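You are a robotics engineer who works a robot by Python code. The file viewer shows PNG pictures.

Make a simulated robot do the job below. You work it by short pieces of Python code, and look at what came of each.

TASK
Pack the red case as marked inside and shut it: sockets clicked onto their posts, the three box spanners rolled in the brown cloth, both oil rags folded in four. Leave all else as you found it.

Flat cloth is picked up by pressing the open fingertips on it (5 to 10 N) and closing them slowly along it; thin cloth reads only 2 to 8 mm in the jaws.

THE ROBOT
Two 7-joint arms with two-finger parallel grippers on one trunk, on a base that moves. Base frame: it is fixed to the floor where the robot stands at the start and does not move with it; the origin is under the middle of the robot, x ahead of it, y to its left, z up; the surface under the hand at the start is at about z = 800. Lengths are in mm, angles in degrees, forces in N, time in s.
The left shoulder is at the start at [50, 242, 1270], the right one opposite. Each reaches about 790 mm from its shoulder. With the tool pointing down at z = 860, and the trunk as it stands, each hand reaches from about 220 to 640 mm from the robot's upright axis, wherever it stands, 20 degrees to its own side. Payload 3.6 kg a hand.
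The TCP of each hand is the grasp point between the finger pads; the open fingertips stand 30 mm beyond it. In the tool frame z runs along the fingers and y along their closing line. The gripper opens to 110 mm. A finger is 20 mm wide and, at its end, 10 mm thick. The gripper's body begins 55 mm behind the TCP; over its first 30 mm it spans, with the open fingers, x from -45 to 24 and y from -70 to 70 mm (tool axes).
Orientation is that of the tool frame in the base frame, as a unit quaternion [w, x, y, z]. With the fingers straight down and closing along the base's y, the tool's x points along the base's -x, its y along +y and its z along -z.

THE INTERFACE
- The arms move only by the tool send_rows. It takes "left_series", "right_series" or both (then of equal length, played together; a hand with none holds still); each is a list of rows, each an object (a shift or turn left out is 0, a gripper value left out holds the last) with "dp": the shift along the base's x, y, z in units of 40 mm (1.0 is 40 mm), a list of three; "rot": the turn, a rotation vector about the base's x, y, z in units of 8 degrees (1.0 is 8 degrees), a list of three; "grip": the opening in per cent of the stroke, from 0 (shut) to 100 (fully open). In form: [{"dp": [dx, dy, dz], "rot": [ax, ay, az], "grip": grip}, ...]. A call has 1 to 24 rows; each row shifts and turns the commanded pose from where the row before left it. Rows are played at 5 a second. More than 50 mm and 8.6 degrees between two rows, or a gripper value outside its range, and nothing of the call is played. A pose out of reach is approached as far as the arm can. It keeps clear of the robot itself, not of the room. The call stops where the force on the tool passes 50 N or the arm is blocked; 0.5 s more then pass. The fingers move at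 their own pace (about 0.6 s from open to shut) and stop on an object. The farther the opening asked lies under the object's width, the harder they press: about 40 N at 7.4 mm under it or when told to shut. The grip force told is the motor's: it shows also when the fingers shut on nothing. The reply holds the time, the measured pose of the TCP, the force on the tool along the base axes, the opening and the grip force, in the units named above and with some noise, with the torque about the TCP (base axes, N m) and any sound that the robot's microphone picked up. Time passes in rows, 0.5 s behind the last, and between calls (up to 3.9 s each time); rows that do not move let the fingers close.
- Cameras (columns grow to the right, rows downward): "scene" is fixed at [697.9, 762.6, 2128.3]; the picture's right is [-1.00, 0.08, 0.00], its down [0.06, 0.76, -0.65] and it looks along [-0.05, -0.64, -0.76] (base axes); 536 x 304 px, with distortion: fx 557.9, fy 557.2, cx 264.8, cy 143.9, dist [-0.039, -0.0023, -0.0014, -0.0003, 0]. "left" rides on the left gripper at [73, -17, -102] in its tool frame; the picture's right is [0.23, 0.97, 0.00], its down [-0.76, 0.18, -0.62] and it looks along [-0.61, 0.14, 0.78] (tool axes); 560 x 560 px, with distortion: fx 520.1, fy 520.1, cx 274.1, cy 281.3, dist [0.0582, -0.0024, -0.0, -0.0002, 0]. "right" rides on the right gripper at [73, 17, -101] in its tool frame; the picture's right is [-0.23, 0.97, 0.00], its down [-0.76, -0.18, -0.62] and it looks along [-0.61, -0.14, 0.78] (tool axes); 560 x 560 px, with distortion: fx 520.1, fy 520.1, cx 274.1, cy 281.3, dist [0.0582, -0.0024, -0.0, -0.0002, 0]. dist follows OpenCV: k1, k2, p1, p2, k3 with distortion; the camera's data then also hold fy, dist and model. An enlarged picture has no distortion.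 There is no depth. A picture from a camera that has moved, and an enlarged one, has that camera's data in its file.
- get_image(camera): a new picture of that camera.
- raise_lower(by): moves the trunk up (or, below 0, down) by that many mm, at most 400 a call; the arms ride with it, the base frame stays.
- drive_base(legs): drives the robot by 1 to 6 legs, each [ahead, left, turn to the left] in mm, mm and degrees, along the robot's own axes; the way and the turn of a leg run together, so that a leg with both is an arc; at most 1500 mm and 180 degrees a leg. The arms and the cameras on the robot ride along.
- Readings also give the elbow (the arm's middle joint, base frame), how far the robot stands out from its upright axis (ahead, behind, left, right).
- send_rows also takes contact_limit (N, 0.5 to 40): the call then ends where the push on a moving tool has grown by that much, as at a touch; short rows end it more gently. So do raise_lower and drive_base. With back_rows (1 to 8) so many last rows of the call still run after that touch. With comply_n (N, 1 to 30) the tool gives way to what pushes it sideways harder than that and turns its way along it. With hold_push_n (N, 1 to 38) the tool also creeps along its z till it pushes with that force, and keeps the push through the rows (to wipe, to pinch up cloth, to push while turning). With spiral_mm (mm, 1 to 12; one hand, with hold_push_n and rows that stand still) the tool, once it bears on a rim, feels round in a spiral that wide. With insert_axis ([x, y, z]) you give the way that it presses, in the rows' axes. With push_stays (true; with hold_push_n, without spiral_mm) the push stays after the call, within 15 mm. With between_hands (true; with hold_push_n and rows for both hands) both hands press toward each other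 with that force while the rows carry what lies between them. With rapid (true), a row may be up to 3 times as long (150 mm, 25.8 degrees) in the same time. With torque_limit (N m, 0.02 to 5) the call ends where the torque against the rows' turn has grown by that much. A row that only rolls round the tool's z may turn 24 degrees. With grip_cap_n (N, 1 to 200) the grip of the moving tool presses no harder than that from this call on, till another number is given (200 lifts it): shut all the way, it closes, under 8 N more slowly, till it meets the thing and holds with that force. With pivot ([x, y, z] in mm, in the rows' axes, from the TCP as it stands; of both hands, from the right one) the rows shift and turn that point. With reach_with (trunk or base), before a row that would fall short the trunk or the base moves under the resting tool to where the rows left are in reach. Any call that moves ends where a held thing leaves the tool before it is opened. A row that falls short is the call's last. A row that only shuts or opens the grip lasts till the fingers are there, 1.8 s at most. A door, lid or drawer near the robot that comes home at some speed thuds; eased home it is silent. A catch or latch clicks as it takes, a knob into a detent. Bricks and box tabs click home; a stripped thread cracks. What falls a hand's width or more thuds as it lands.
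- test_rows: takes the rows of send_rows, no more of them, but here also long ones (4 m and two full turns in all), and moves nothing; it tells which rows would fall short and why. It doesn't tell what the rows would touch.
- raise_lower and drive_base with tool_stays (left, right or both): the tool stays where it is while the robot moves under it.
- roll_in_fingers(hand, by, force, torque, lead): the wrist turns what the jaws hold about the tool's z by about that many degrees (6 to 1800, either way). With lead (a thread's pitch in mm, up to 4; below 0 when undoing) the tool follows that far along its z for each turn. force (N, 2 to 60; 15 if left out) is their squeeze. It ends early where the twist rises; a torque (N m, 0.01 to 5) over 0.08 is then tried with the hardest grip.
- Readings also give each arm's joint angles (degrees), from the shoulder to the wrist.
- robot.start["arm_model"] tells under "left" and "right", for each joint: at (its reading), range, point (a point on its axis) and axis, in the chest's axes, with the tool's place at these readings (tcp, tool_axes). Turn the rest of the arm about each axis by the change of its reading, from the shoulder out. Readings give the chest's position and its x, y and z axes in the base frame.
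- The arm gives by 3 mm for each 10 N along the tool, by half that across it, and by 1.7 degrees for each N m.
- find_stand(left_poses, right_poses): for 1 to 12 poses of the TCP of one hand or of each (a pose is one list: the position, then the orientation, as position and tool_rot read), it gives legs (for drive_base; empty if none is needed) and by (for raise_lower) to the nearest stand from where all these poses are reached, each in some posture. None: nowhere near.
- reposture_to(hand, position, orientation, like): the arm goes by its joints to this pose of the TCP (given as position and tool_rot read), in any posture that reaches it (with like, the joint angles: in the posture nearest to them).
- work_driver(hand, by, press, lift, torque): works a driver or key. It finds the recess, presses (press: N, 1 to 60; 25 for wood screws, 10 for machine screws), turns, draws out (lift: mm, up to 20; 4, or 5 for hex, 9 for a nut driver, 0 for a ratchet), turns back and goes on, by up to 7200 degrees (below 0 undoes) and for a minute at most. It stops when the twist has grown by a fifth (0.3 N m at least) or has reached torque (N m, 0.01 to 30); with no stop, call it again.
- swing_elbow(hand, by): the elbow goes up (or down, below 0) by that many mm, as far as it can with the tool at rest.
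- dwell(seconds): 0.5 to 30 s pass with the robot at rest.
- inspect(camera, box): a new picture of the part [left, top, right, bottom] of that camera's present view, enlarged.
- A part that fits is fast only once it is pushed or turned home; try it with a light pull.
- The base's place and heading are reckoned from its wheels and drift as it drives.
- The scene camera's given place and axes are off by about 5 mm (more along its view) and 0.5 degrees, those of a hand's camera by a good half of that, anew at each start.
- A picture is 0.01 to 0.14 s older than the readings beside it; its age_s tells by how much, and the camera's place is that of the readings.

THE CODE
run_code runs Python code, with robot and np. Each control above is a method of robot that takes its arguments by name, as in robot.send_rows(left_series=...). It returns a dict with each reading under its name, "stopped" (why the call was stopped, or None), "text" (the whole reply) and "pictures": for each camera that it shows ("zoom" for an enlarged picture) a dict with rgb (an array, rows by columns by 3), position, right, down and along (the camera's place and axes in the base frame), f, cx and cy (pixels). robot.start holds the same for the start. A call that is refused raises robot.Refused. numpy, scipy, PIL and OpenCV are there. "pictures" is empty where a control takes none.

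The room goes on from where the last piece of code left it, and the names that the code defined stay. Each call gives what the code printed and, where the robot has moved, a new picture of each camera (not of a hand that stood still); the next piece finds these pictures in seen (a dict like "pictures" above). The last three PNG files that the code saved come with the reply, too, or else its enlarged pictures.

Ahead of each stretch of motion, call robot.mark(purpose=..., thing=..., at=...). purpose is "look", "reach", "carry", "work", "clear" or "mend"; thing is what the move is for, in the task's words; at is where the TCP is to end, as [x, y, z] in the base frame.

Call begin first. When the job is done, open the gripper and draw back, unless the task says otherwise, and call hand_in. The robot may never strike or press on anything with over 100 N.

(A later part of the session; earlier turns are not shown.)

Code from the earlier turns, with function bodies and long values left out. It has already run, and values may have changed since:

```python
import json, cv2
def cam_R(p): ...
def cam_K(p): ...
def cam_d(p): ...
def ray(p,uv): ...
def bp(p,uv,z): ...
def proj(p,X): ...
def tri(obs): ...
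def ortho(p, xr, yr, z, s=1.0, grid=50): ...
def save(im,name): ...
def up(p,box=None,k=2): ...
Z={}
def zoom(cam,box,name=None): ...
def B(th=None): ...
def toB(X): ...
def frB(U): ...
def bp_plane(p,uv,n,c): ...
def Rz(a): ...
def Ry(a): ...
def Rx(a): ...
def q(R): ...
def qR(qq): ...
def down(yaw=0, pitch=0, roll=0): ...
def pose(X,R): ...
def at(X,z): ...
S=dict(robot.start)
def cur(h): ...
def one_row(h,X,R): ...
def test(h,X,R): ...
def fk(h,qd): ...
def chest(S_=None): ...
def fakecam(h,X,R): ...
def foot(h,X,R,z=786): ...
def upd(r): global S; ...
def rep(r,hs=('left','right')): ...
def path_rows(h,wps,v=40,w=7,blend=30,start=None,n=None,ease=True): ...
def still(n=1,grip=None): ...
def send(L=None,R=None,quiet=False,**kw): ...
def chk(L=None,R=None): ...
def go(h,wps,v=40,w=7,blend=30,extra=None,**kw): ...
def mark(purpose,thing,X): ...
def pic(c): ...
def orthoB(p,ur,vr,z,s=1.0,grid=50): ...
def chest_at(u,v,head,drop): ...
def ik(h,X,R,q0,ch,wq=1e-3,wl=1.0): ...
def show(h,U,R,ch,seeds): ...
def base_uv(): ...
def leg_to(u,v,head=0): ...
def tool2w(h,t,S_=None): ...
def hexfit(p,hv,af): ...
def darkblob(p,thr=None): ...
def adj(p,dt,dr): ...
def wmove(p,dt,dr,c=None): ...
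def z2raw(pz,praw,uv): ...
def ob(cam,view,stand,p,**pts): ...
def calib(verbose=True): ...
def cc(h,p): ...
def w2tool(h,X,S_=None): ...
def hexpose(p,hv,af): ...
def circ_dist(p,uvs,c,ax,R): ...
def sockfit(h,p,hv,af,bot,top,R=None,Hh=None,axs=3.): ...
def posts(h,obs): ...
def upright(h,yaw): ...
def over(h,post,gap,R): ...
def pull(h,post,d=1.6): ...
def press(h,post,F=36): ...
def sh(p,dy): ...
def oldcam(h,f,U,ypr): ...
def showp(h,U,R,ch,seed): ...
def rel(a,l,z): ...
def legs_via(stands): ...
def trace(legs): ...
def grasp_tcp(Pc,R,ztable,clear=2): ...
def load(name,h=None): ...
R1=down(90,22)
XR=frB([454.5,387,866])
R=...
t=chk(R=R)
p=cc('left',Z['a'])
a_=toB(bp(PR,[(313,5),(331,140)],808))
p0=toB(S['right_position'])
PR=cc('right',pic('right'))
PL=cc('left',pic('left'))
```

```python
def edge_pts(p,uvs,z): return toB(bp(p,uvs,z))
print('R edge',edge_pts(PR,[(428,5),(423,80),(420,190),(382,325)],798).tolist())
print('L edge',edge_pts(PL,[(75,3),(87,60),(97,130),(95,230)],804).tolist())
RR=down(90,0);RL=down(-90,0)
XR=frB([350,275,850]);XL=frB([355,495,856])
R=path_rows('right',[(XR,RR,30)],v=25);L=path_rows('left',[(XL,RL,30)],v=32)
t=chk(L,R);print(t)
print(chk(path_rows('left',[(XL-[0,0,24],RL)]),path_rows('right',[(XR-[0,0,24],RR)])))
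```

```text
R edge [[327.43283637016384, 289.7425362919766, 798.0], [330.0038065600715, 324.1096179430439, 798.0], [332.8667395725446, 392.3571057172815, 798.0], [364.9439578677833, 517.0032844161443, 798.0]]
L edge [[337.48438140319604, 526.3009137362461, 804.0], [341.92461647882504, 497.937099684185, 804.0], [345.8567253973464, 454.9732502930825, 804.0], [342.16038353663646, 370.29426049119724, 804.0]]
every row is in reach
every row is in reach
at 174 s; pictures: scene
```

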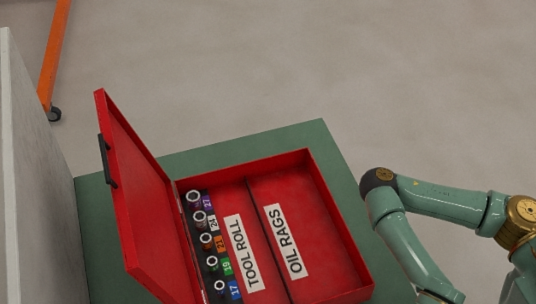

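```python
XR=frB([348,275,848]);XL=frB([362,495,854])
R=path_rows('right',[(XR,RR,30)],v=25);L=path_rows('left',[(XL,RL,30)],v=32)
mark('reach','brown cloth',XR-[0,0,20]);r=send(L,R)
def tips(h):
    o=S[h+'_opening']/2+.7
    return [tool2w(h,[[10,s*o,30],[-10,s*o,30],[-10,s*(o+10),30],[10,s*(o+10),30]]) for s in(1,-1)]
def topview(h,z,ur=None,vr=None,s=3,grid=20,p=None):
    p=p or cc(h,pic(h));U=toB(S[h+'_position'])
    ur=ur or(U[0]-80,U[0]+80);vr=vr or(U[1]-90,U[1]+90)
    im=orthoB(p,ur,vr,z,s,grid)
    for T in tips(h):
        T=toB(T);cv2.polylines(im,[np.c_[(vr[1]-T[:,1])*s,(ur[1]-T[:,0])*s].astype(np.int32)],True,(255,0,255),1)
    return im
save(np.hstack([topview('left',804),topview('right',798)]),'a.png')
```

```text
t 175.4 stopped: None
  left uvz [361.7 495.  853.3] ypr [-89.9  -0.1   0.1] F [0.1 0.1 0.1] T [-0.02, 0.02, -0.01] open 30.0 ff 0.0 j [95, 38, -95, 140, 112, -108, 50]
  right uvz [348.1 275.3 847.9] ypr [90.2 -0.  -0.2] F [0.3 0.  0.1] T [-0.01, 0.04, 0.0] open 30.4 ff 0.0 j [97, 31, -98, 138, 111, -105, 48]
  extra {"left joints allow a turn about the tool's z of": [250.0, -130.0], "right joints allow a turn about the tool's z of": [130.0, -250.0]}
at 175 s; pictures: scene, right, left, a.png
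```

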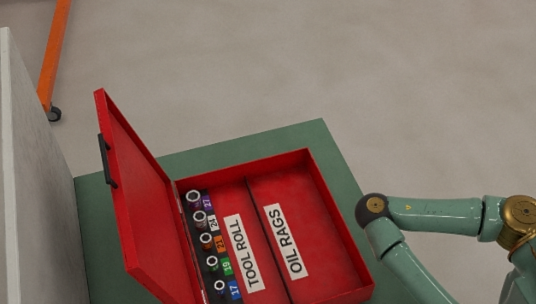

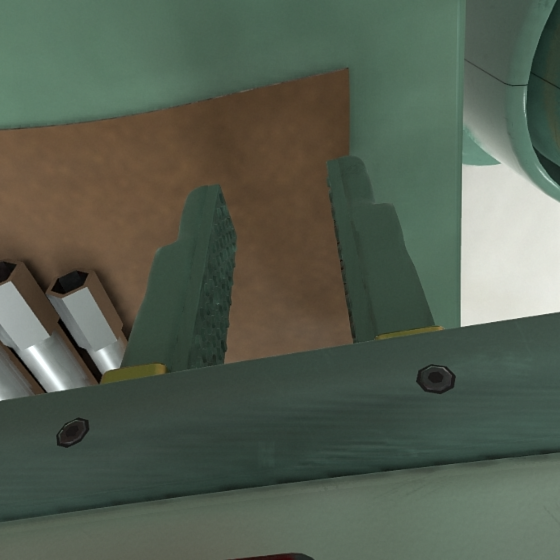

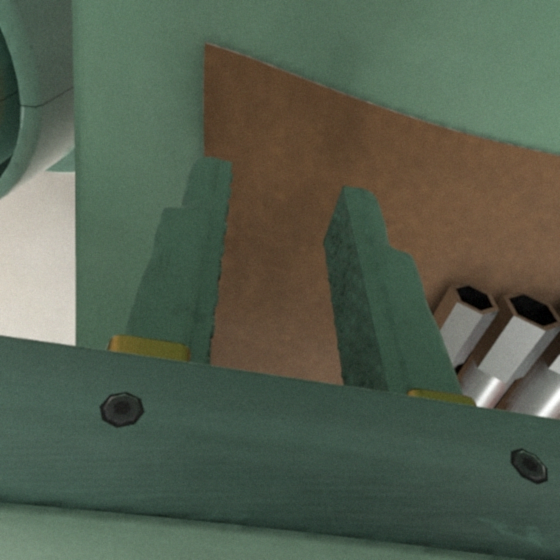

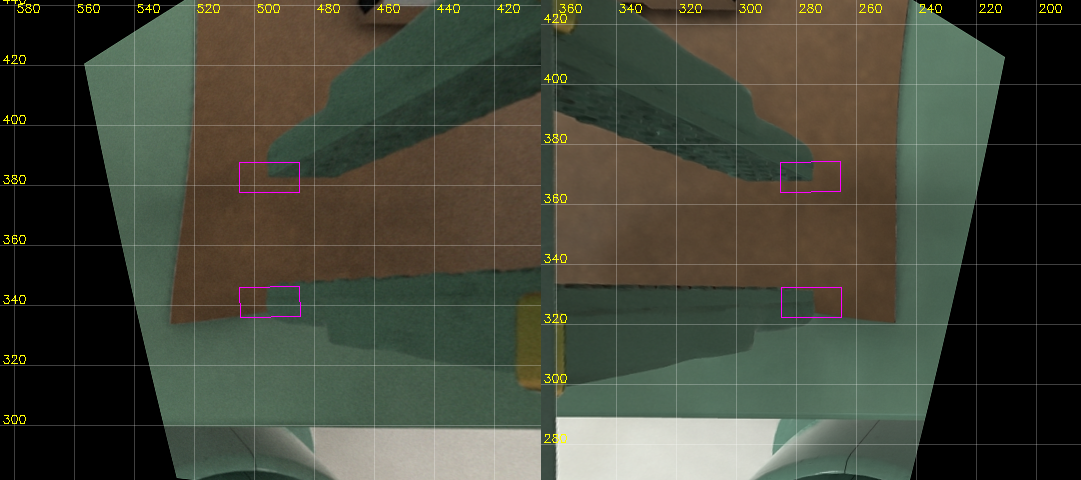

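```python
def closing(o,shift,n=None):
    n=n or int(round(o/5));return [{'dp':[float(a) for a in np.array(shift)/n/40],'grip':float(max(0,o*(1-(i+1)/n))/1.1)} for i in range(n)]
mark('work','brown cloth',XR+frB([11,0,-21]))
r=send([{'dp':[0,0,-9/40]},{'dp':[0,0,-6/40]}],[{'dp':[0,0,-9/40]},{'dp':[0,0,-6/40]}],quiet=True)
rows=still(4)+closing(30,frB([11,0,0]))+still(1,0)
r=send(rows,rows,hold_push_n=7);print(r['text'][-300:])
```

```text
t 178.7 stopped: None
  left uvz [371.7 494.  832. ] ypr [-90.1   0.3  -0. ] F [-1.6 -0.4  6.5] T [-0.04, 0.06, 0.01] open 2.0 ff 40.0 j [91, 38, -95, 137, 108, -107, 46]
  right uvz [358.4 275.2 829.1] ypr [90.5  0.   0.2] F [-1.5  1.   6.5] T [-0.06, 0.11, 0.01] open 2.0 ff 39.9 j [94, 32, -98, 135, 108, -104, 44]
  extra {"left joints allow a turn about the tool's z of": [240.0, -130.0], "right joints allow a turn about the tool's z of": [130.0, -240.0]}
turn about the tool's z of: [130.0, -240.0]
trunk travel left (down, up): [-215.0, 548.0]
robot x, y, heading: [-62.3, 377.2, 11.2]
stands out: [450.0, 310.0, 480.0, 440.0]
chest position: [21.1, 396.3, 1101.7]
chest axes: [[0.9543, 0.1862, -0.2338], [-0.1915, 0.9815, 0.0], [0.2295, 0.0448, 0.9723]]
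at 179 s; pictures: scene, right, left
```

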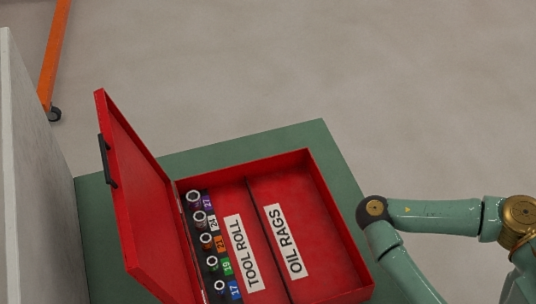

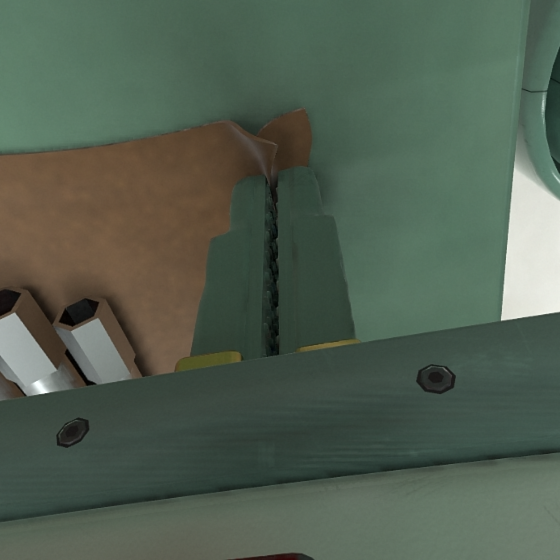

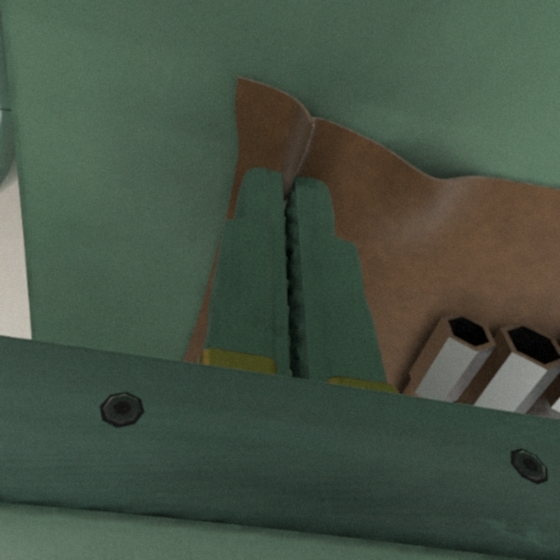

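```python
def leanR(R,fwd=0,left=0):
    """the wrist leads by fwd degrees toward +u and by left degrees toward +v"""
    return B()@Ry(fwd)@Rx(-left)@B().T@R
def tipwp(U,R,g=None,v=None):
    w=(frB(U)-30*R[:,2],R,g);return w+((v,) if v else ())
def tipU(h): return toB(tool2w(h,[0,0,30]))
def flap1(h,uc,zc,R0_):
    t0=tipU(h);Lf=uc-t0[0];rr=11;W=[]
    for th,lean in [(20,0),(45,6),(70,14),(95,22),(120,30),(145,36),(168,40)]:
        a=np.radians(th);T=np.array([uc-rr*np.sin(a),zc-rr*np.cos(a)]);l=(Lf-rr*a)*(.95 if th<150 else 1.0)
        P=T+l*np.array([-np.cos(a),np.sin(a)]);W.append(tipwp([P[0],t0[1],P[1]],leanR(R0_,lean)))
    print(np.array([toB(w[0]+30*w[1][:,2]) for w in W]).tolist()[-1]);return W
WL=flap1('left',443,812,RL);WR=flap1('right',433,809,RR)
L=path_rows('left',WL,n=13,blend=8);R=path_rows('right',WR,n=13,blend=8)
t=chk(L,R);print(t)
if 'every row' in t:
    mark('work','brown cloth',WR[-1][0]);r=send(L,R)
```

```text
[478.9029993607164, 493.86732952701743, 830.8771646412702]
[472.18804004007296, 275.2348115648248, 828.5754215930203]
every row is in reach
t 181.8 stopped: None
  left uvz [499.3 494.6 851.8] ypr [-90.3  -0.2 -39.8] F [-0.4 -0.   0.3] T [0.0, -0.09, 0.03] open 2.0 ff 40.4 j [96, 24, -97, 77, 164, -127, 11]
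  right uvz [492.8 275.1 849.6] ypr [89.9 -0.2 39.5] F [0.8 0.7 0. ] T [-0.05, 0.01, 0.02] open 2.0 ff 39.8 j [94, 17, -93, 72, 164, -133, 15]
  extra {"left joints allow a turn about the tool's z of": [190.0, -160.0], "right joints allow a turn about the tool's z of": [160.0, -190.0]}
at 182 s; pictures: scene, right, left
```

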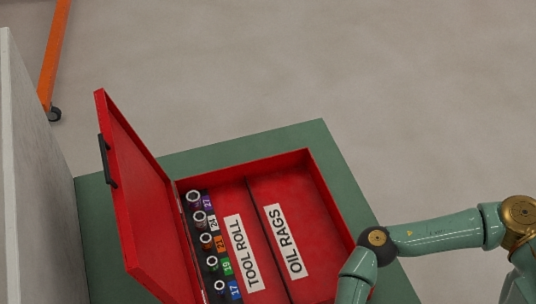

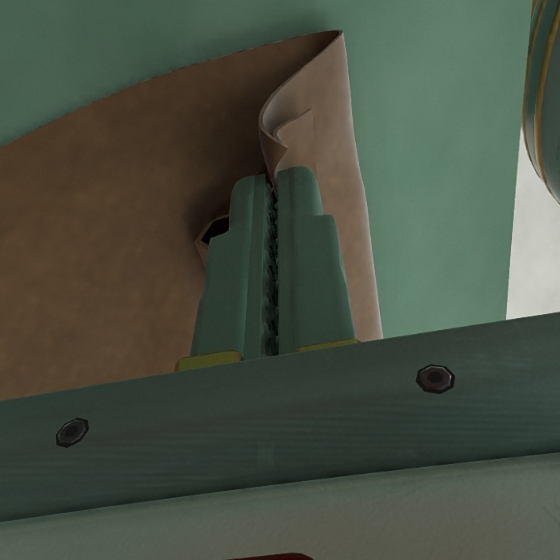

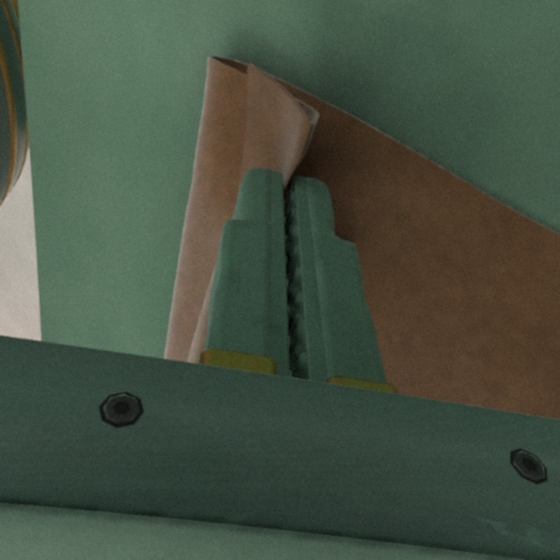

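```python
WL=[tipwp(tipU('left')+[26,0,2],leanR(RL,34))];WR=[tipwp(tipU('right')+[26,0,2],leanR(RR,34))]
L=path_rows('left',WL,n=4);R=path_rows('right',WR,n=4)
t=chk(L,R);print(t)
if 'every row' in t:
    mark('work','brown cloth',WR[-1][0]);r=send(L,R);print(tipU('left'),tipU('right'))
```

```text
every row is in reach
t 183.2 stopped: None
  left uvz [522.9 494.7 855.5] ypr [-90.1  -0.1 -34.4] F [-0.6 -0.1  0.1] T [-0.01, -0.05, 0.03] open 2.0 ff 39.7 j [97, 24, -95, 75, 158, -126, 10]
  right uvz [516.1 275.7 852.6] ypr [89.8 -0.2 34.1] F [-0.1  0.6  0. ] T [-0.03, -0.02, 0.01] open 2.0 ff 40.0 j [94, 16, -91, 70, 158, -132, 13]
  extra {"left joints allow a turn about the tool's z of": [210.0, -170.0], "right joints allow a turn about the tool's z of": [170.0, -210.0]}
[506.  494.7 830.7] [499.2 275.6 827.8]
at 183 s; pictures: scene, right, left
```

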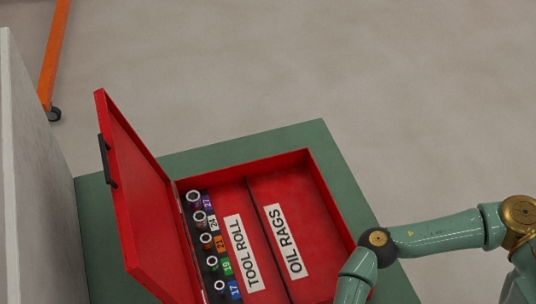

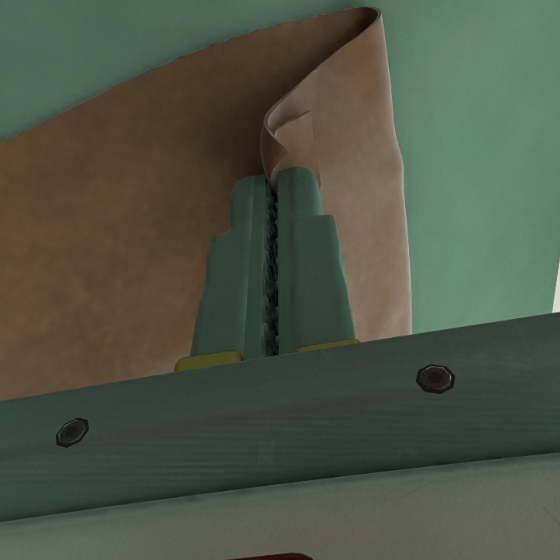

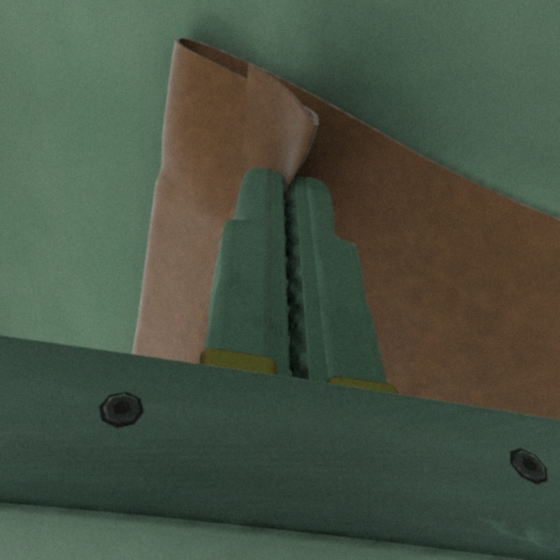

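```python
def rel_wipe(h,R0_,v):
    t0=tipU(h);return [tipwp(t0+[32,0,-2],leanR(R0_,28),22,12),(frB([575,v,930]),R0_,30,28)]
L=[{'dp':[0,0,.05],'grip':20}]+still(1)+path_rows('left',rel_wipe('left',RL,495),blend=12)
R=[{'dp':[0,0,.05],'grip':20}]+still(1)+path_rows('right',rel_wipe('right',RR,265),blend=12)
t=chk(L,R);print(t)
def both(ur,vr,zl=804,zr=799,s=1.5,grid=50):
    global PL,PR
    PR=cc('right',pic('right'));PL=cc('left',pic('left'));save(np.hstack([orthoB(PL,ur,vr,zl,s,grid),orthoB(PR,ur,vr,zr,s,grid)]),'a.png')
if 'every row' in t:
    mark('clear','brown cloth',frB([575,265,930]));r=send(L,R);both((380,720),(200,580))
```

```text
every row is in reach
t 186.5 stopped: None
  left uvz [574.8 495.2 931.1] ypr [-89.9   0.    0.2] F [-0.3  0.1  0. ] T [0.0, -0.03, 0.0] open 29.6 ff 0.0 j [104, 31, -86, 94, 129, -115, 14]
  right uvz [574.6 264.4 932.3] ypr [90.3 -0.3  0. ] F [ 0.5  0.3 -0.1] T [-0.06, 0.05, 0.0] open 30.0 ff 0.0 j [100, 24, -81, 89, 128, -122, 14]
  extra {"left joints allow a turn about the tool's z of": [210.0, -200.0], "right joints allow a turn about the tool's z of": [200.0, -210.0]}
at 186 s; pictures: scene, right, left, a.png
```

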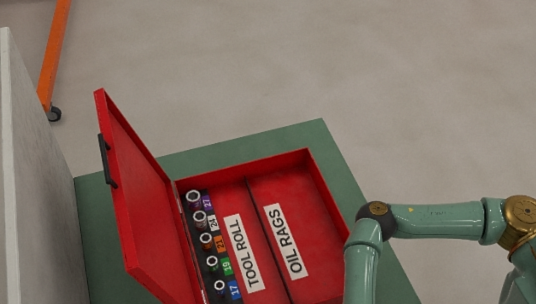

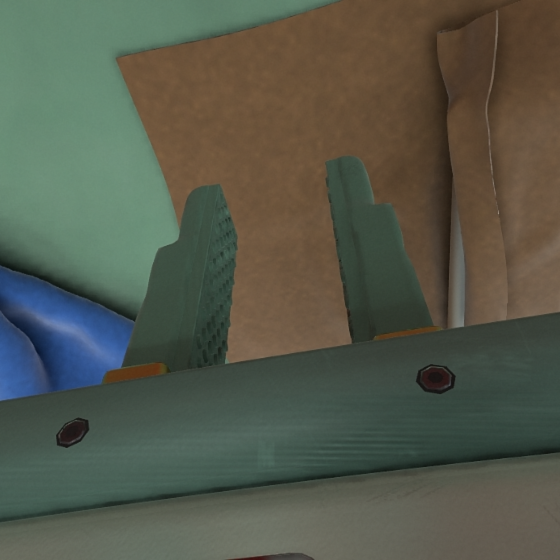

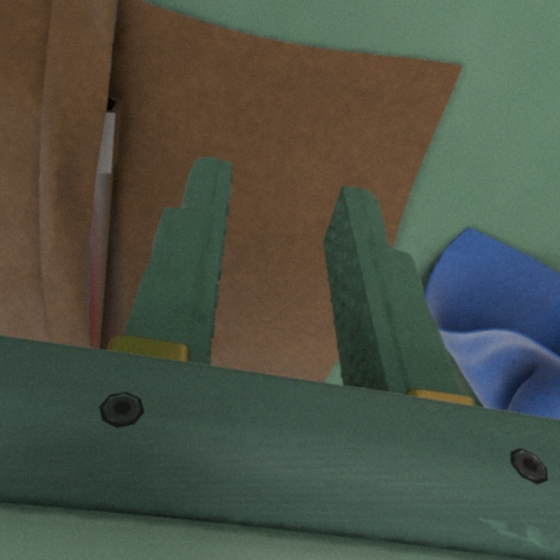

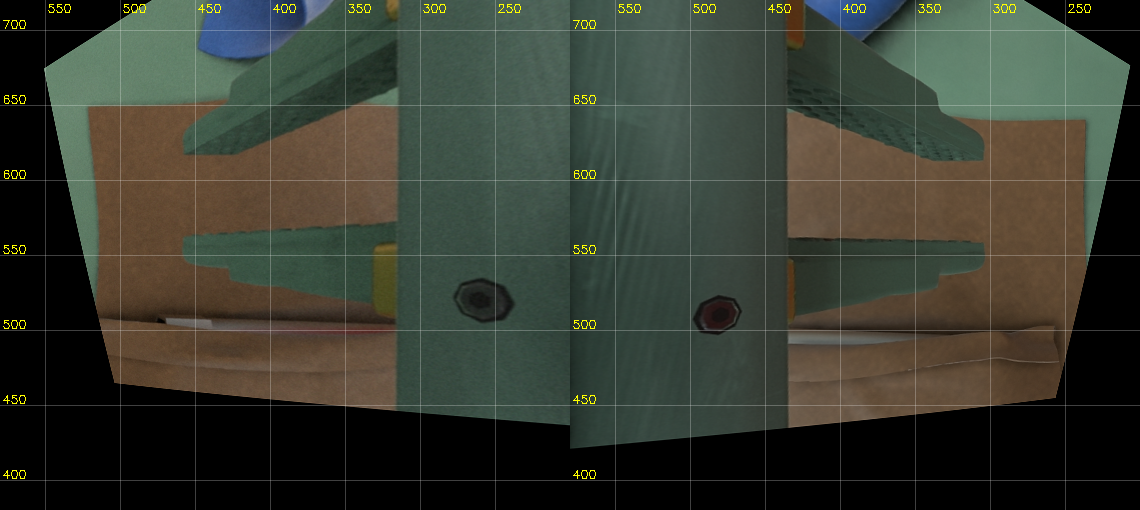

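```python
Z['a']=zoom('right',[400,0,560,160]);Z['b']=zoom('left',[0,0,200,200]);Z['c']=zoom('left',[400,200,560,420])
```

```text
at 186 s; pictures: 293_zoom.png, 294_zoom.png, 295_zoom.png
```

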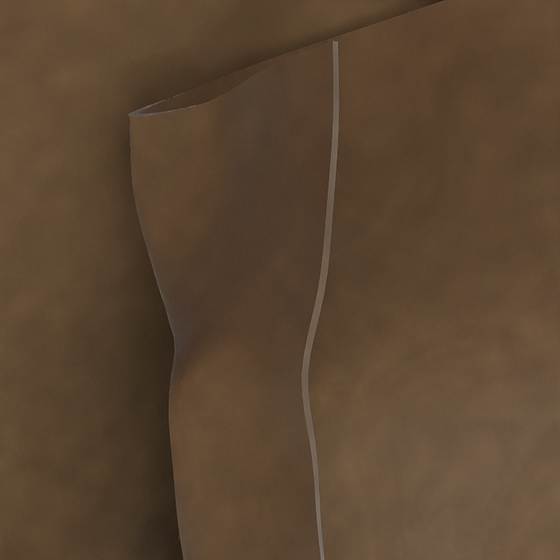

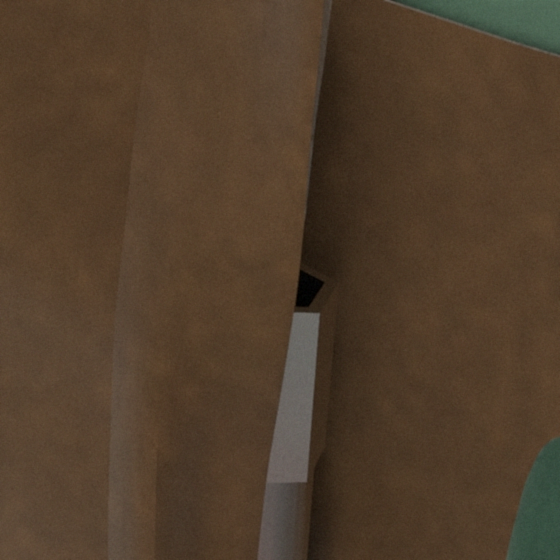

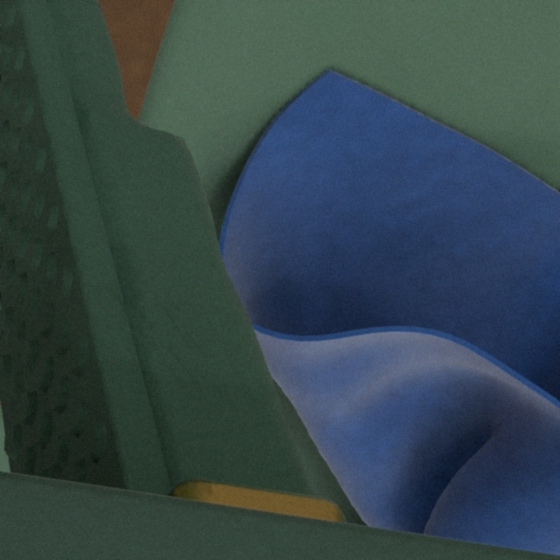

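```python
print('thick far side R',toB(bp(PR,[(452,220),(449,320)],812)).tolist(),'L',toB(bp(PL,[(112,190),(103,330)],816)).tolist())
RR=down(90,25);RL=down(-90,25)
WR=[tipwp([440,325,860],RR,0)];WL=[tipwp([448,432,864],RL,0)]
L=path_rows('left',WL,n=6);R=path_rows('right',WR,n=6)
t=chk(L,R);print(t)
if 'every row' in t:
    mark('reach','brown cloth',WR[0][0]);r=send(L,R);both((380,600),(260,500),822,818,2.2,20)
```

```text
thick far side R [[500.4968056222853, 344.49091281104666, 812.0], [503.07990121914327, 414.74129289628604, 812.0]] L [[510.5553397829686, 437.9011492531484, 816.0], [508.42317117542876, 345.5150557196343, 816.0]]
every row is in reach
t 188.3 stopped: None
  left uvz [447.  444.8 891.3] ypr [-89.9  25.1   0.1] F [ 0.1 -0.   0.1] T [0.01, -0.01, 0.03] open 0.0 ff 30.6 j [85, 43, -76, 127, 108, -88, 19]
  right uvz [440.5 311.8 887.2] ypr [89.9 25.3  0.3] F [0.4 0.  0.2] T [-0.03, 0.04, 0.02] open 0.0 ff 30.9 j [78, 37, -69, 124, 110, -96, 18]
  extra {"left joints allow a turn about the tool's z of": [200.0, -160.0], "right joints allow a turn about the tool's z of": [160.0, -200.0]}
at 188 s; pictures: scene, right, left, a.png
```

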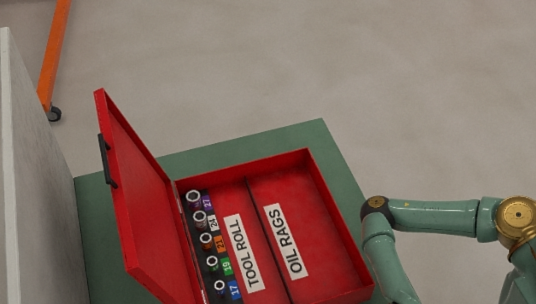

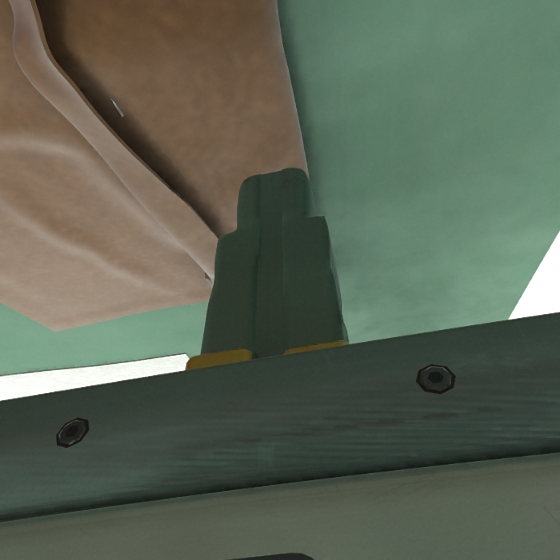

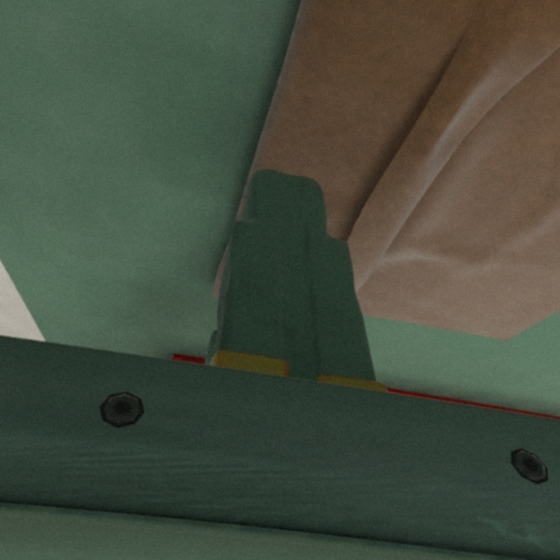

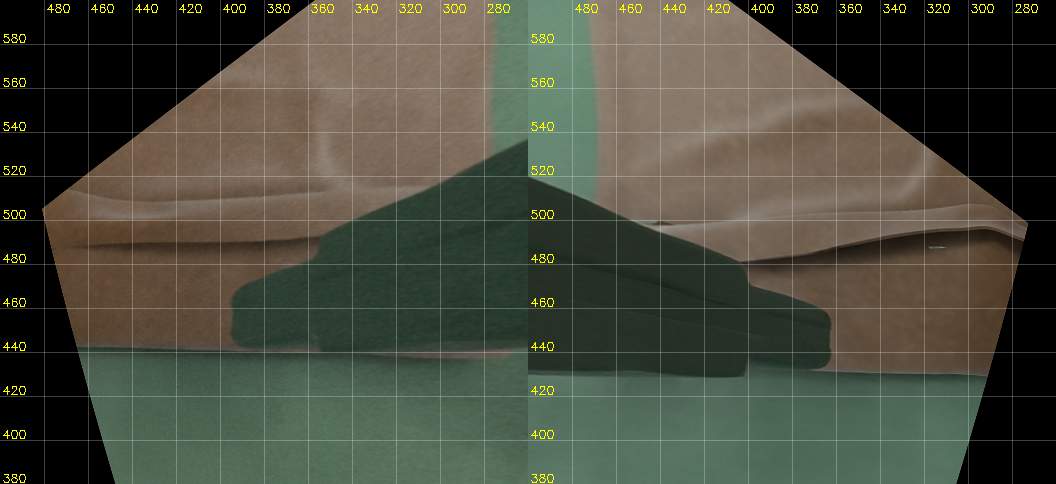

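```python
WR=[tipwp([466,322,833],RR,0)];WL=[tipwp([470,440,837],RL,0)]
mark('work','brown cloth',WR[0][0])
r=send(path_rows('left',WL,n=3),path_rows('right',WR,n=3),quiet=True)
r=send(still(3),still(3),hold_push_n=2,insert_axis=[0,0,-1]);print(tipU('left')-[0,0,4.2],tipU('right')-[0,0,4.2])
```

```text
t 190.4 stopped: None
  left uvz [470.9 453.1 861.3] ypr [-89.9  25.    0. ] F [-0.4  0.2  0.1] T [-0.02, -0.06, 0.05] open 0.0 ff 30.6 j [80, 43, -76, 121, 106, -86, 12]
  right uvz [466.1 309.6 857.7] ypr [90.1 25.1 -0.2] F [0.3 0.4 0.2] T [-0.08, 0.02, 0.02] open 0.0 ff 31.8 j [74, 36, -68, 118, 106, -96, 11]
  extra {'left_mean force': [-0.3, 0.04, 0.04], 'right_mean force': [0.22, 0.57, -0.04], "left joints allow a turn about the tool's z of": [190.0, -160.0], "right joints allow a turn about the tool's z of": [170.0, -190.0]}
[470.9 440.4 829.9] [466.2 322.3 826.3]
at 190 s; pictures: scene, right, left
```

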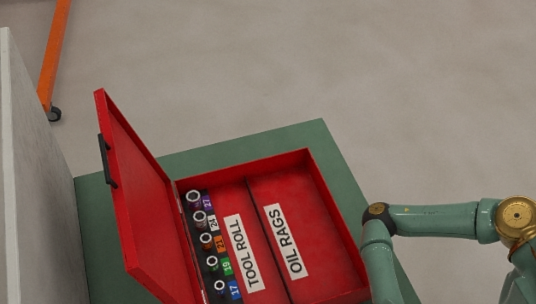

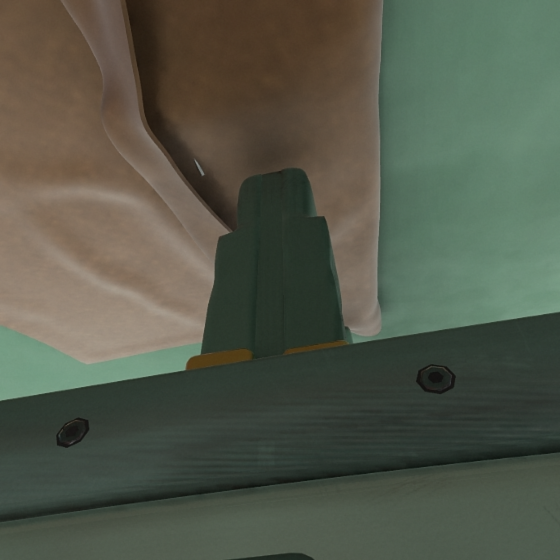

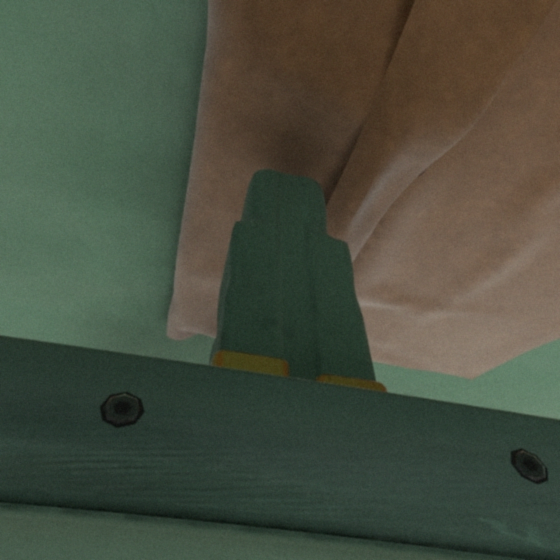

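```python
def sweep(h,R_):
    t=tipU(h);return [tipwp(t+[8,0,-2],R_),tipwp(t+[20,0,-1],R_),tipwp(t+[32,0,3],R_),tipwp(t+[46,0,2],R_),tipwp(t+[62,0,-8],R_)]
WL=sweep('left',RL);WR=sweep('right',RR)
mark('work','brown cloth',WR[-1][0])
r=send(path_rows('left',WL,n=9,blend=3),path_rows('right',WR,n=9,blend=3));both((400,600),(260,500),815,812,2.2,20)
```

```text
t 192.5 stopped: None
  left uvz [532.6 453.  853.7] ypr [-89.9  25.   -0.1] F [-0.2 -0.1  0. ] T [-0.01, -0.05, 0.04] open 0.0 ff 31.1 j [81, 39, -74, 106, 109, -87, 1]
  right uvz [527.5 309.  849.2] ypr [90.1 25.  -0.1] F [-0.   0.3 -0.2] T [-0.03, -0.01, 0.0] open 0.0 ff 30.7 j [75, 31, -66, 102, 108, -96, 1]
  extra {"left joints allow a turn about the tool's z of": [180.0, -180.0], "right joints allow a turn about the tool's z of": [180.0, -180.0]}
at 193 s; pictures: scene, right, left, a.png
```

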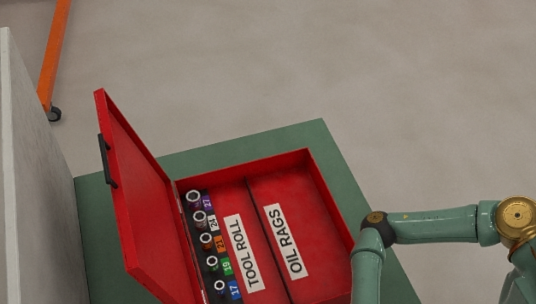

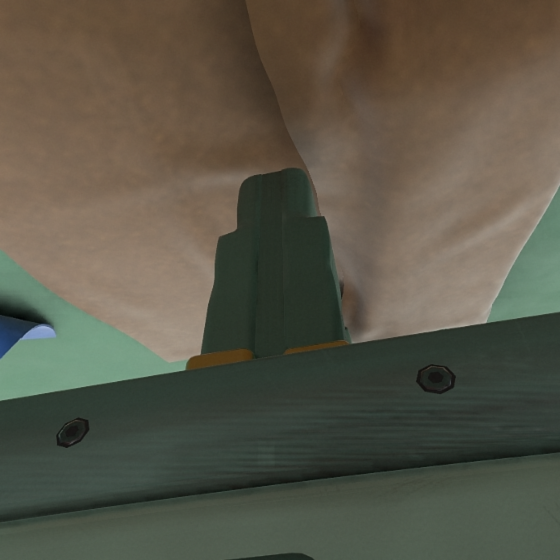

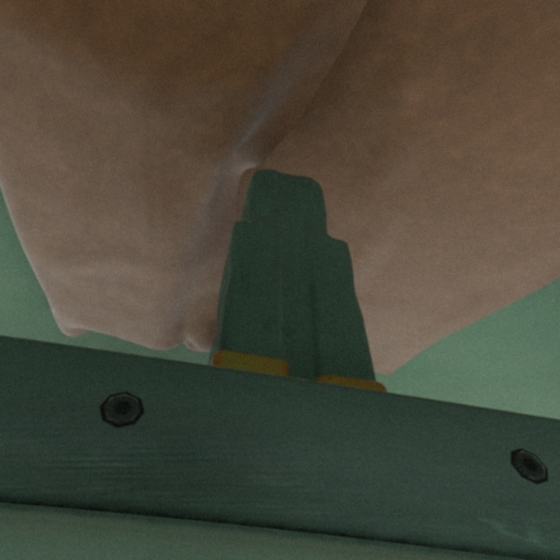

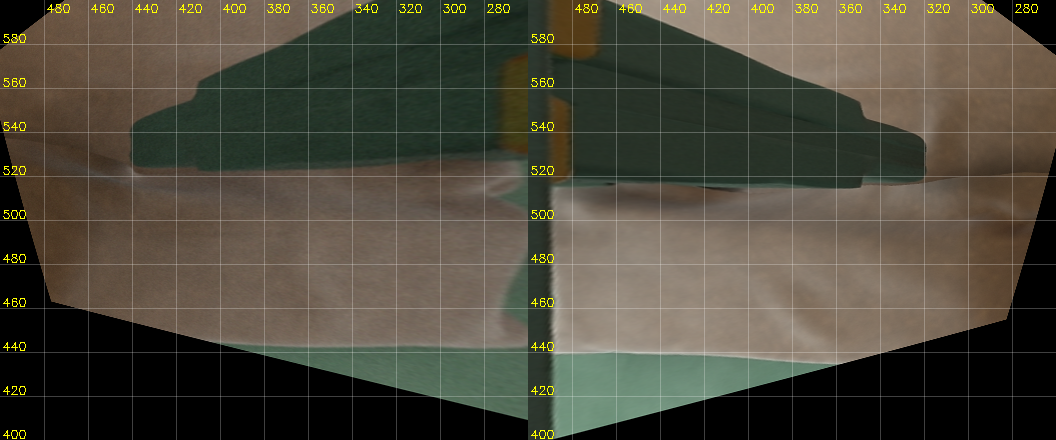

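```python
mark('reach','brown cloth',frB([617,264,848]))
r=upd(robot.raise_lower(by=55));rep(r)
RR=down(90,0);RL=down(-90,0)
XR=frB([617,266,850]);XL=frB([627,492,854])
R=path_rows('right',[(XR+frB([-15,8,25]),RR,30),(XR,RR,30)],v=28);L=path_rows('left',[(XL+frB([-15,-8,25]),RL,30),(XL,RL,30)],v=28)
PA={h:cc(h,pic(h)) for h in('left','right')}
t=chk(L,R);print(t)
if 'every row' in t:
    r=send(L,R)
    save(np.hstack([topview('left',803),topview('right',799)]),'a.png')
    save(np.hstack([orthoB(PA['left'],(400,680),(220,540),808,1.8,20),orthoB(PA['right'],(400,680),(220,540),805,1.8,20)]),'b.png')
```

```text
t 193.8 stopped: None
  left uvz [533.4 452.6 906.7] ypr [-90.5  25.   -0. ] F [0.  0.1 0.1] T [-0.01, -0.02, 0.02] open 0.0 ff 31.0 j [78, 37, -74, 101, 110, -87, -3]
  right uvz [528.8 310.2 902.9] ypr [90.1 25.   0. ] F [-0.3  0.1  0.2] T [-0.02, -0.06, -0.02] open 0.0 ff 30.8 j [77, 30, -73, 97, 110, -90, -5]
every row is in reach
t 196.2 stopped: None
  left uvz [626.5 492.3 855.8] ypr [-89.5   0.1   0.1] F [ 0.1  0.6 -0.3] T [-0.07, 0.0, 0.01] open 30.0 ff 0.0 j [85, 20, -84, 67, 108, -102, -9]
  right uvz [615.4 265.3 851.2] ypr [90.  -0.1 -0.1] F [0.2 0.3 0. ] T [-0.04, 0.02, 0.0] open 30.0 ff 0.1 j [84, 14, -82, 64, 107, -104, -11]
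  extra {"left joints allow a turn about the tool's z of": [160.0, -200.0], "right joints allow a turn about the tool's z of": [190.0, -160.0]}
at 196 s; pictures: scene, right, left, a.png, b.png
```

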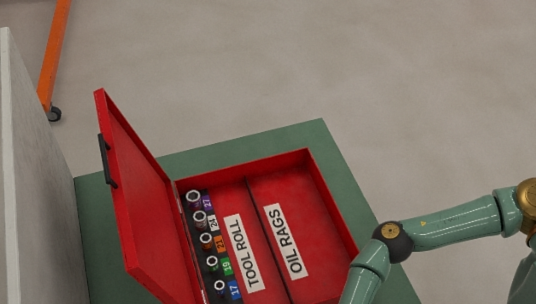

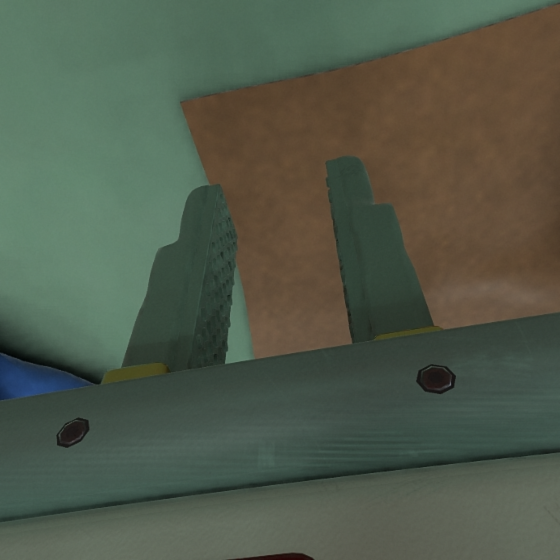

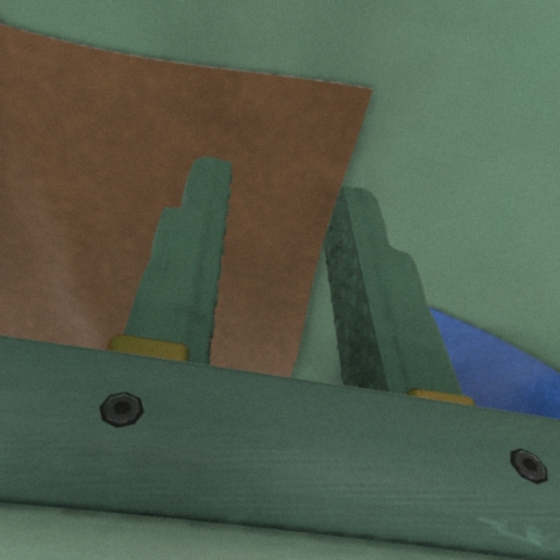

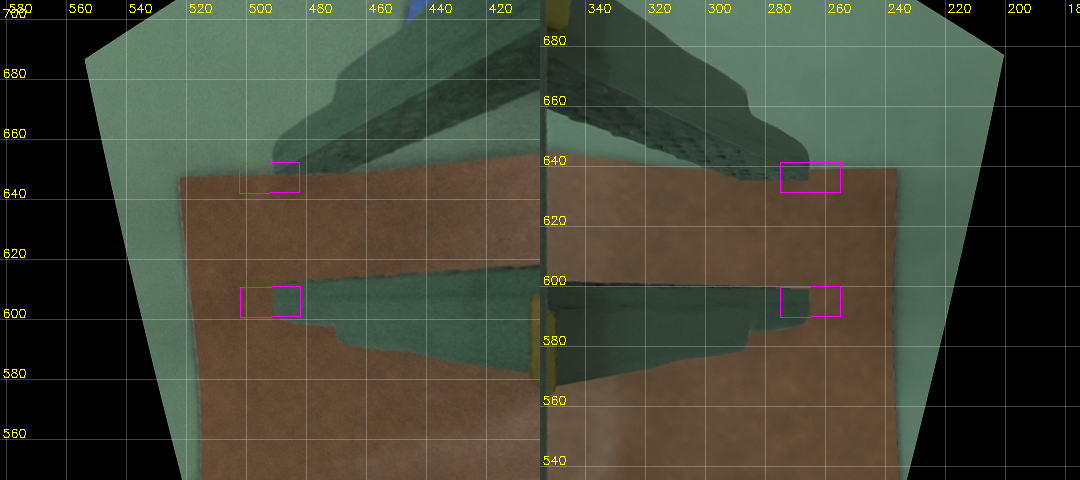

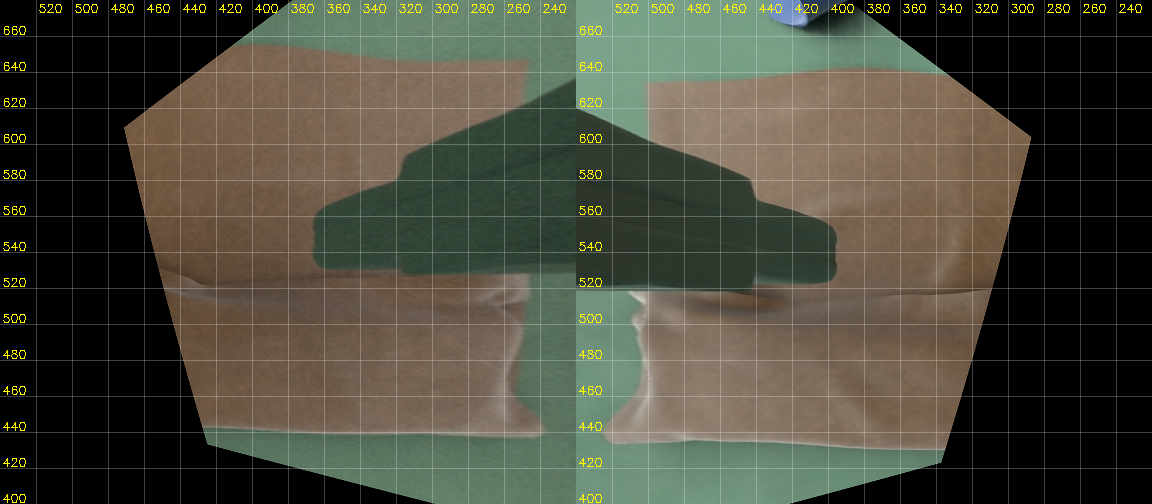

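```python
mark('work','brown cloth',XR+frB([-11,0,-21]))
def to_z(h,z,du=0,dv=0,n=2):
    d=frB([du,dv,z-S[h+'_position'][2]]);w=[.6,.4] if n==2 else [1/n]*n;return [{'dp':[float(a) for a in d*k/40]} for k in w]
r=send(to_z('left',835,-1.5),to_z('right',831),quiet=True)
rows=still(4)+closing(30,frB([-11,0,0]))+still(1,0)
r=send(rows,rows,hold_push_n=7)
```

```text
t 199.4 stopped: None
  left uvz [614.2 491.5 832.1] ypr [-89.5   0.2   0.1] F [ 2.  -0.8  7.4] T [0.02, -0.1, 0.0] open 2.0 ff 40.0 j [82, 21, -84, 69, 105, -100, -8]
  right uvz [605.8 266.  826.7] ypr [90.   0.1 -0.2] F [2.2 0.8 6.1] T [-0.05, -0.02, 0.0] open 2.0 ff 40.2 j [81, 15, -83, 65, 104, -101, -12]
  extra {"left joints allow a turn about the tool's z of": [160.0, -200.0], "right joints allow a turn about the tool's z of": [190.0, -160.0]}
at 199 s; pictures: scene, right, left
```

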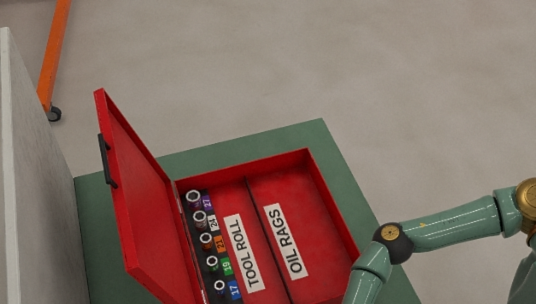

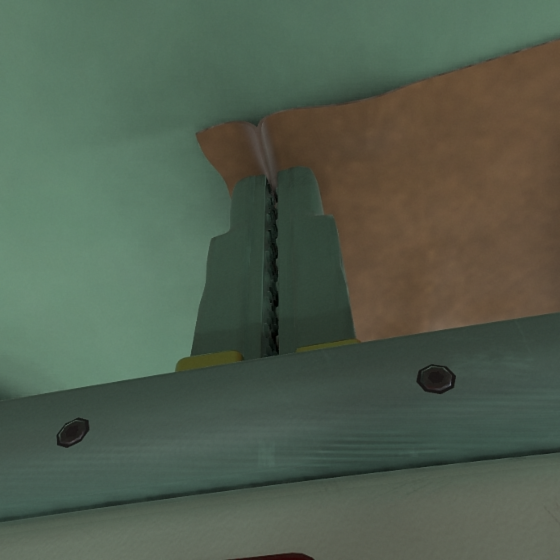

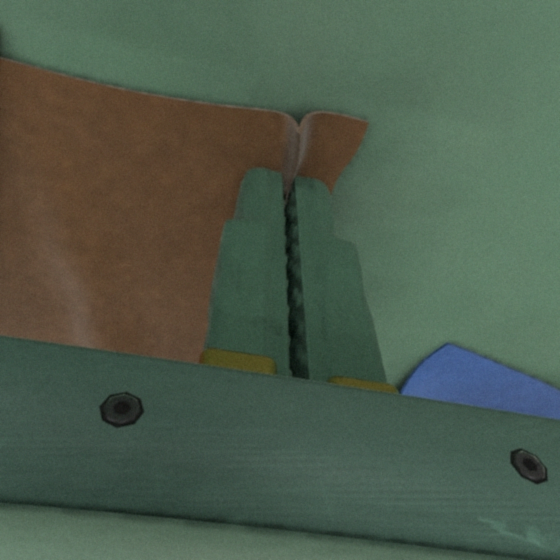

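```python
def flap2(h,uc,zc,R0_):
    t0=tipU(h);Lf=t0[0]-uc;rr=14.5;W=[]
    for th,lean in [(15,0),(35,3),(55,7),(75,11),(95,15),(115,19),(135,23),(155,27),(172,30),(184,32)]:
        a=np.radians(th);T=np.array([uc+rr*np.sin(a),zc-rr*np.cos(a)]);l=(Lf-rr*a)*(.96 if th<130 else 1.0)+(0 if th<170 else 3)
        P=T+l*np.array([np.cos(a),np.sin(a)]);W.append(tipwp([P[0],t0[1],P[1]],leanR(R0_,-lean)))
    print(np.array([toB(w[0]+30*w[1][:,2]) for w in W]).round().tolist());return W
WL=flap2('left',500.5,815.5,RL);WR=flap2('right',493,811,RR)
L=path_rows('left',WL,n=18,blend=8);R=path_rows('right',WR,n=18,blend=8)
t=chk(L,R);print(t)
if 'every row' in t:
    mark('work','brown cloth',WR[-1][0]);r=send(L,R);print(tipU('left'),tipU('right'))
```

```text
[[606.0, 491.0, 829.0], [591.0, 491.0, 861.0], [567.0, 491.0, 886.0], [538.0, 491.0, 900.0], [507.0, 491.0, 903.0], [479.0, 491.0, 895.0], [454.0, 491.0, 882.0], [439.0, 491.0, 860.0], [430.0, 491.0, 840.0], [429.0, 491.0, 825.0]]
[[598.0, 266.0, 824.0], [583.0, 266.0, 856.0], [559.0, 266.0, 881.0], [530.0, 266.0, 894.0], [500.0, 266.0, 897.0], [472.0, 266.0, 890.0], [448.0, 266.0, 877.0], [432.0, 266.0, 855.0], [423.0, 266.0, 835.0], [423.0, 266.0, 821.0]]
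every row is in reach
t 203.6 stopped: None
  left uvz [413.1 492.  848.3] ypr [-90.2   0.1  31.6] F [ 0.4 -2.5 -0.1] T [-0.07, 0.04, -0.03] open 2.0 ff 39.6 j [80, 36, -106, 137, 67, -116, 57]
  right uvz [405.8 265.6 842.6] ypr [ 90.1   0.1 -31.7] F [0.2 2.9 0.2] T [0.02, 0.07, 0.02] open 2.0 ff 40.1 j [77, 34, -104, 135, 64, -114, 51]
  extra {"left joints allow a turn about the tool's z of": [250.0, -200.0], "right joints allow a turn about the tool's z of": [200.0, -250.0]}
[428.8 491.9 822.8] [421.6 265.6 817.1]
at 204 s; pictures: scene, right, left
```

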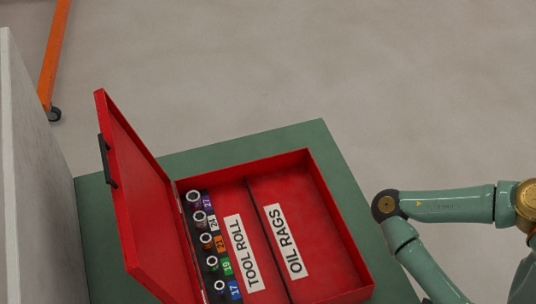

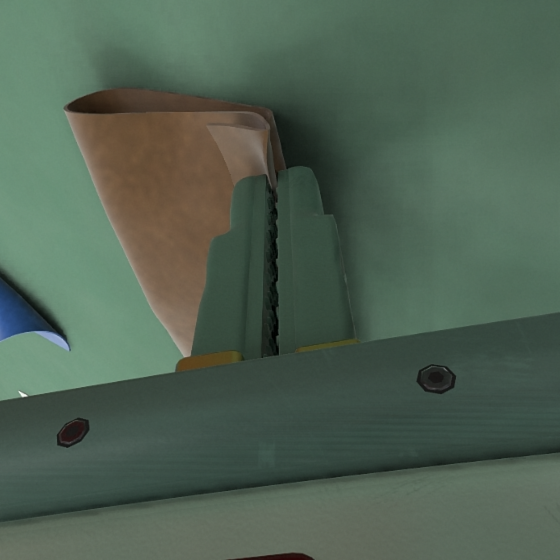

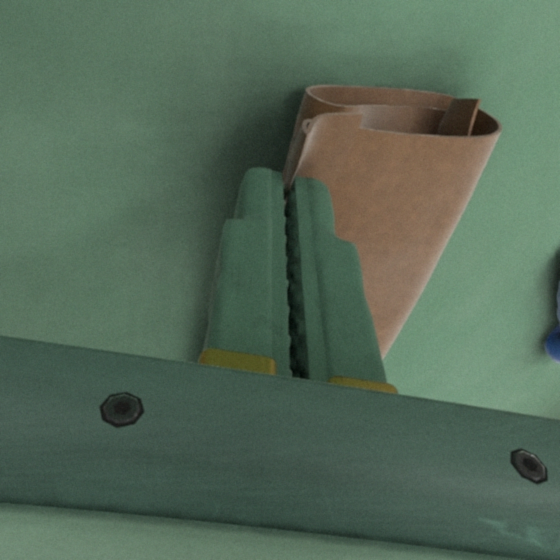

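```python
def rel2(h,R0_,v,sg):
    t0=tipU(h);return [tipwp(t0+[-14,sg*1.5,-2],leanR(R0_,-20),26,8),tipwp(t0+[-40,sg*1.5,-8],leanR(R0_,-4),26,11),(frB([425,v,925]),R0_,40,28)]
L=[{'dp':[0,0,.06],'grip':24}]+still(1)+path_rows('left',rel2('left',RL,515,-1),blend=8)
R=[{'dp':[0,0,.06],'grip':24}]+still(1)+path_rows('right',rel2('right',RR,250,1),blend=8)
t=chk(L,R);print(t)
if 'every row' in t:
    mark('clear','brown cloth',frB([425,250,925]));r=send(L,R);both((330,580),(210,550),810,806,1.6,20)
```

```text
every row is in reach
t 206.9 stopped: None
  left uvz [424.8 514.8 927.4] ypr [-90.2  -0.2   0.3] F [-0.1  0.2  0. ] T [-0.03, -0.02, 0.0] open 39.8 ff 0.0 j [96, 42, -93, 126, 117, -106, 30]
  right uvz [425. 250. 926.] ypr [89.8 -0.1 -0.2] F [ 0.1  0.4 -0.2] T [-0.05, 0.0, 0.0] open 39.8 ff 0.0 j [94, 36, -91, 122, 118, -108, 28]
  extra {"left joints allow a turn about the tool's z of": [230.0, -150.0], "right joints allow a turn about the tool's z of": [180.0, -230.0]}
at 207 s; pictures: scene, right, left, a.png
```

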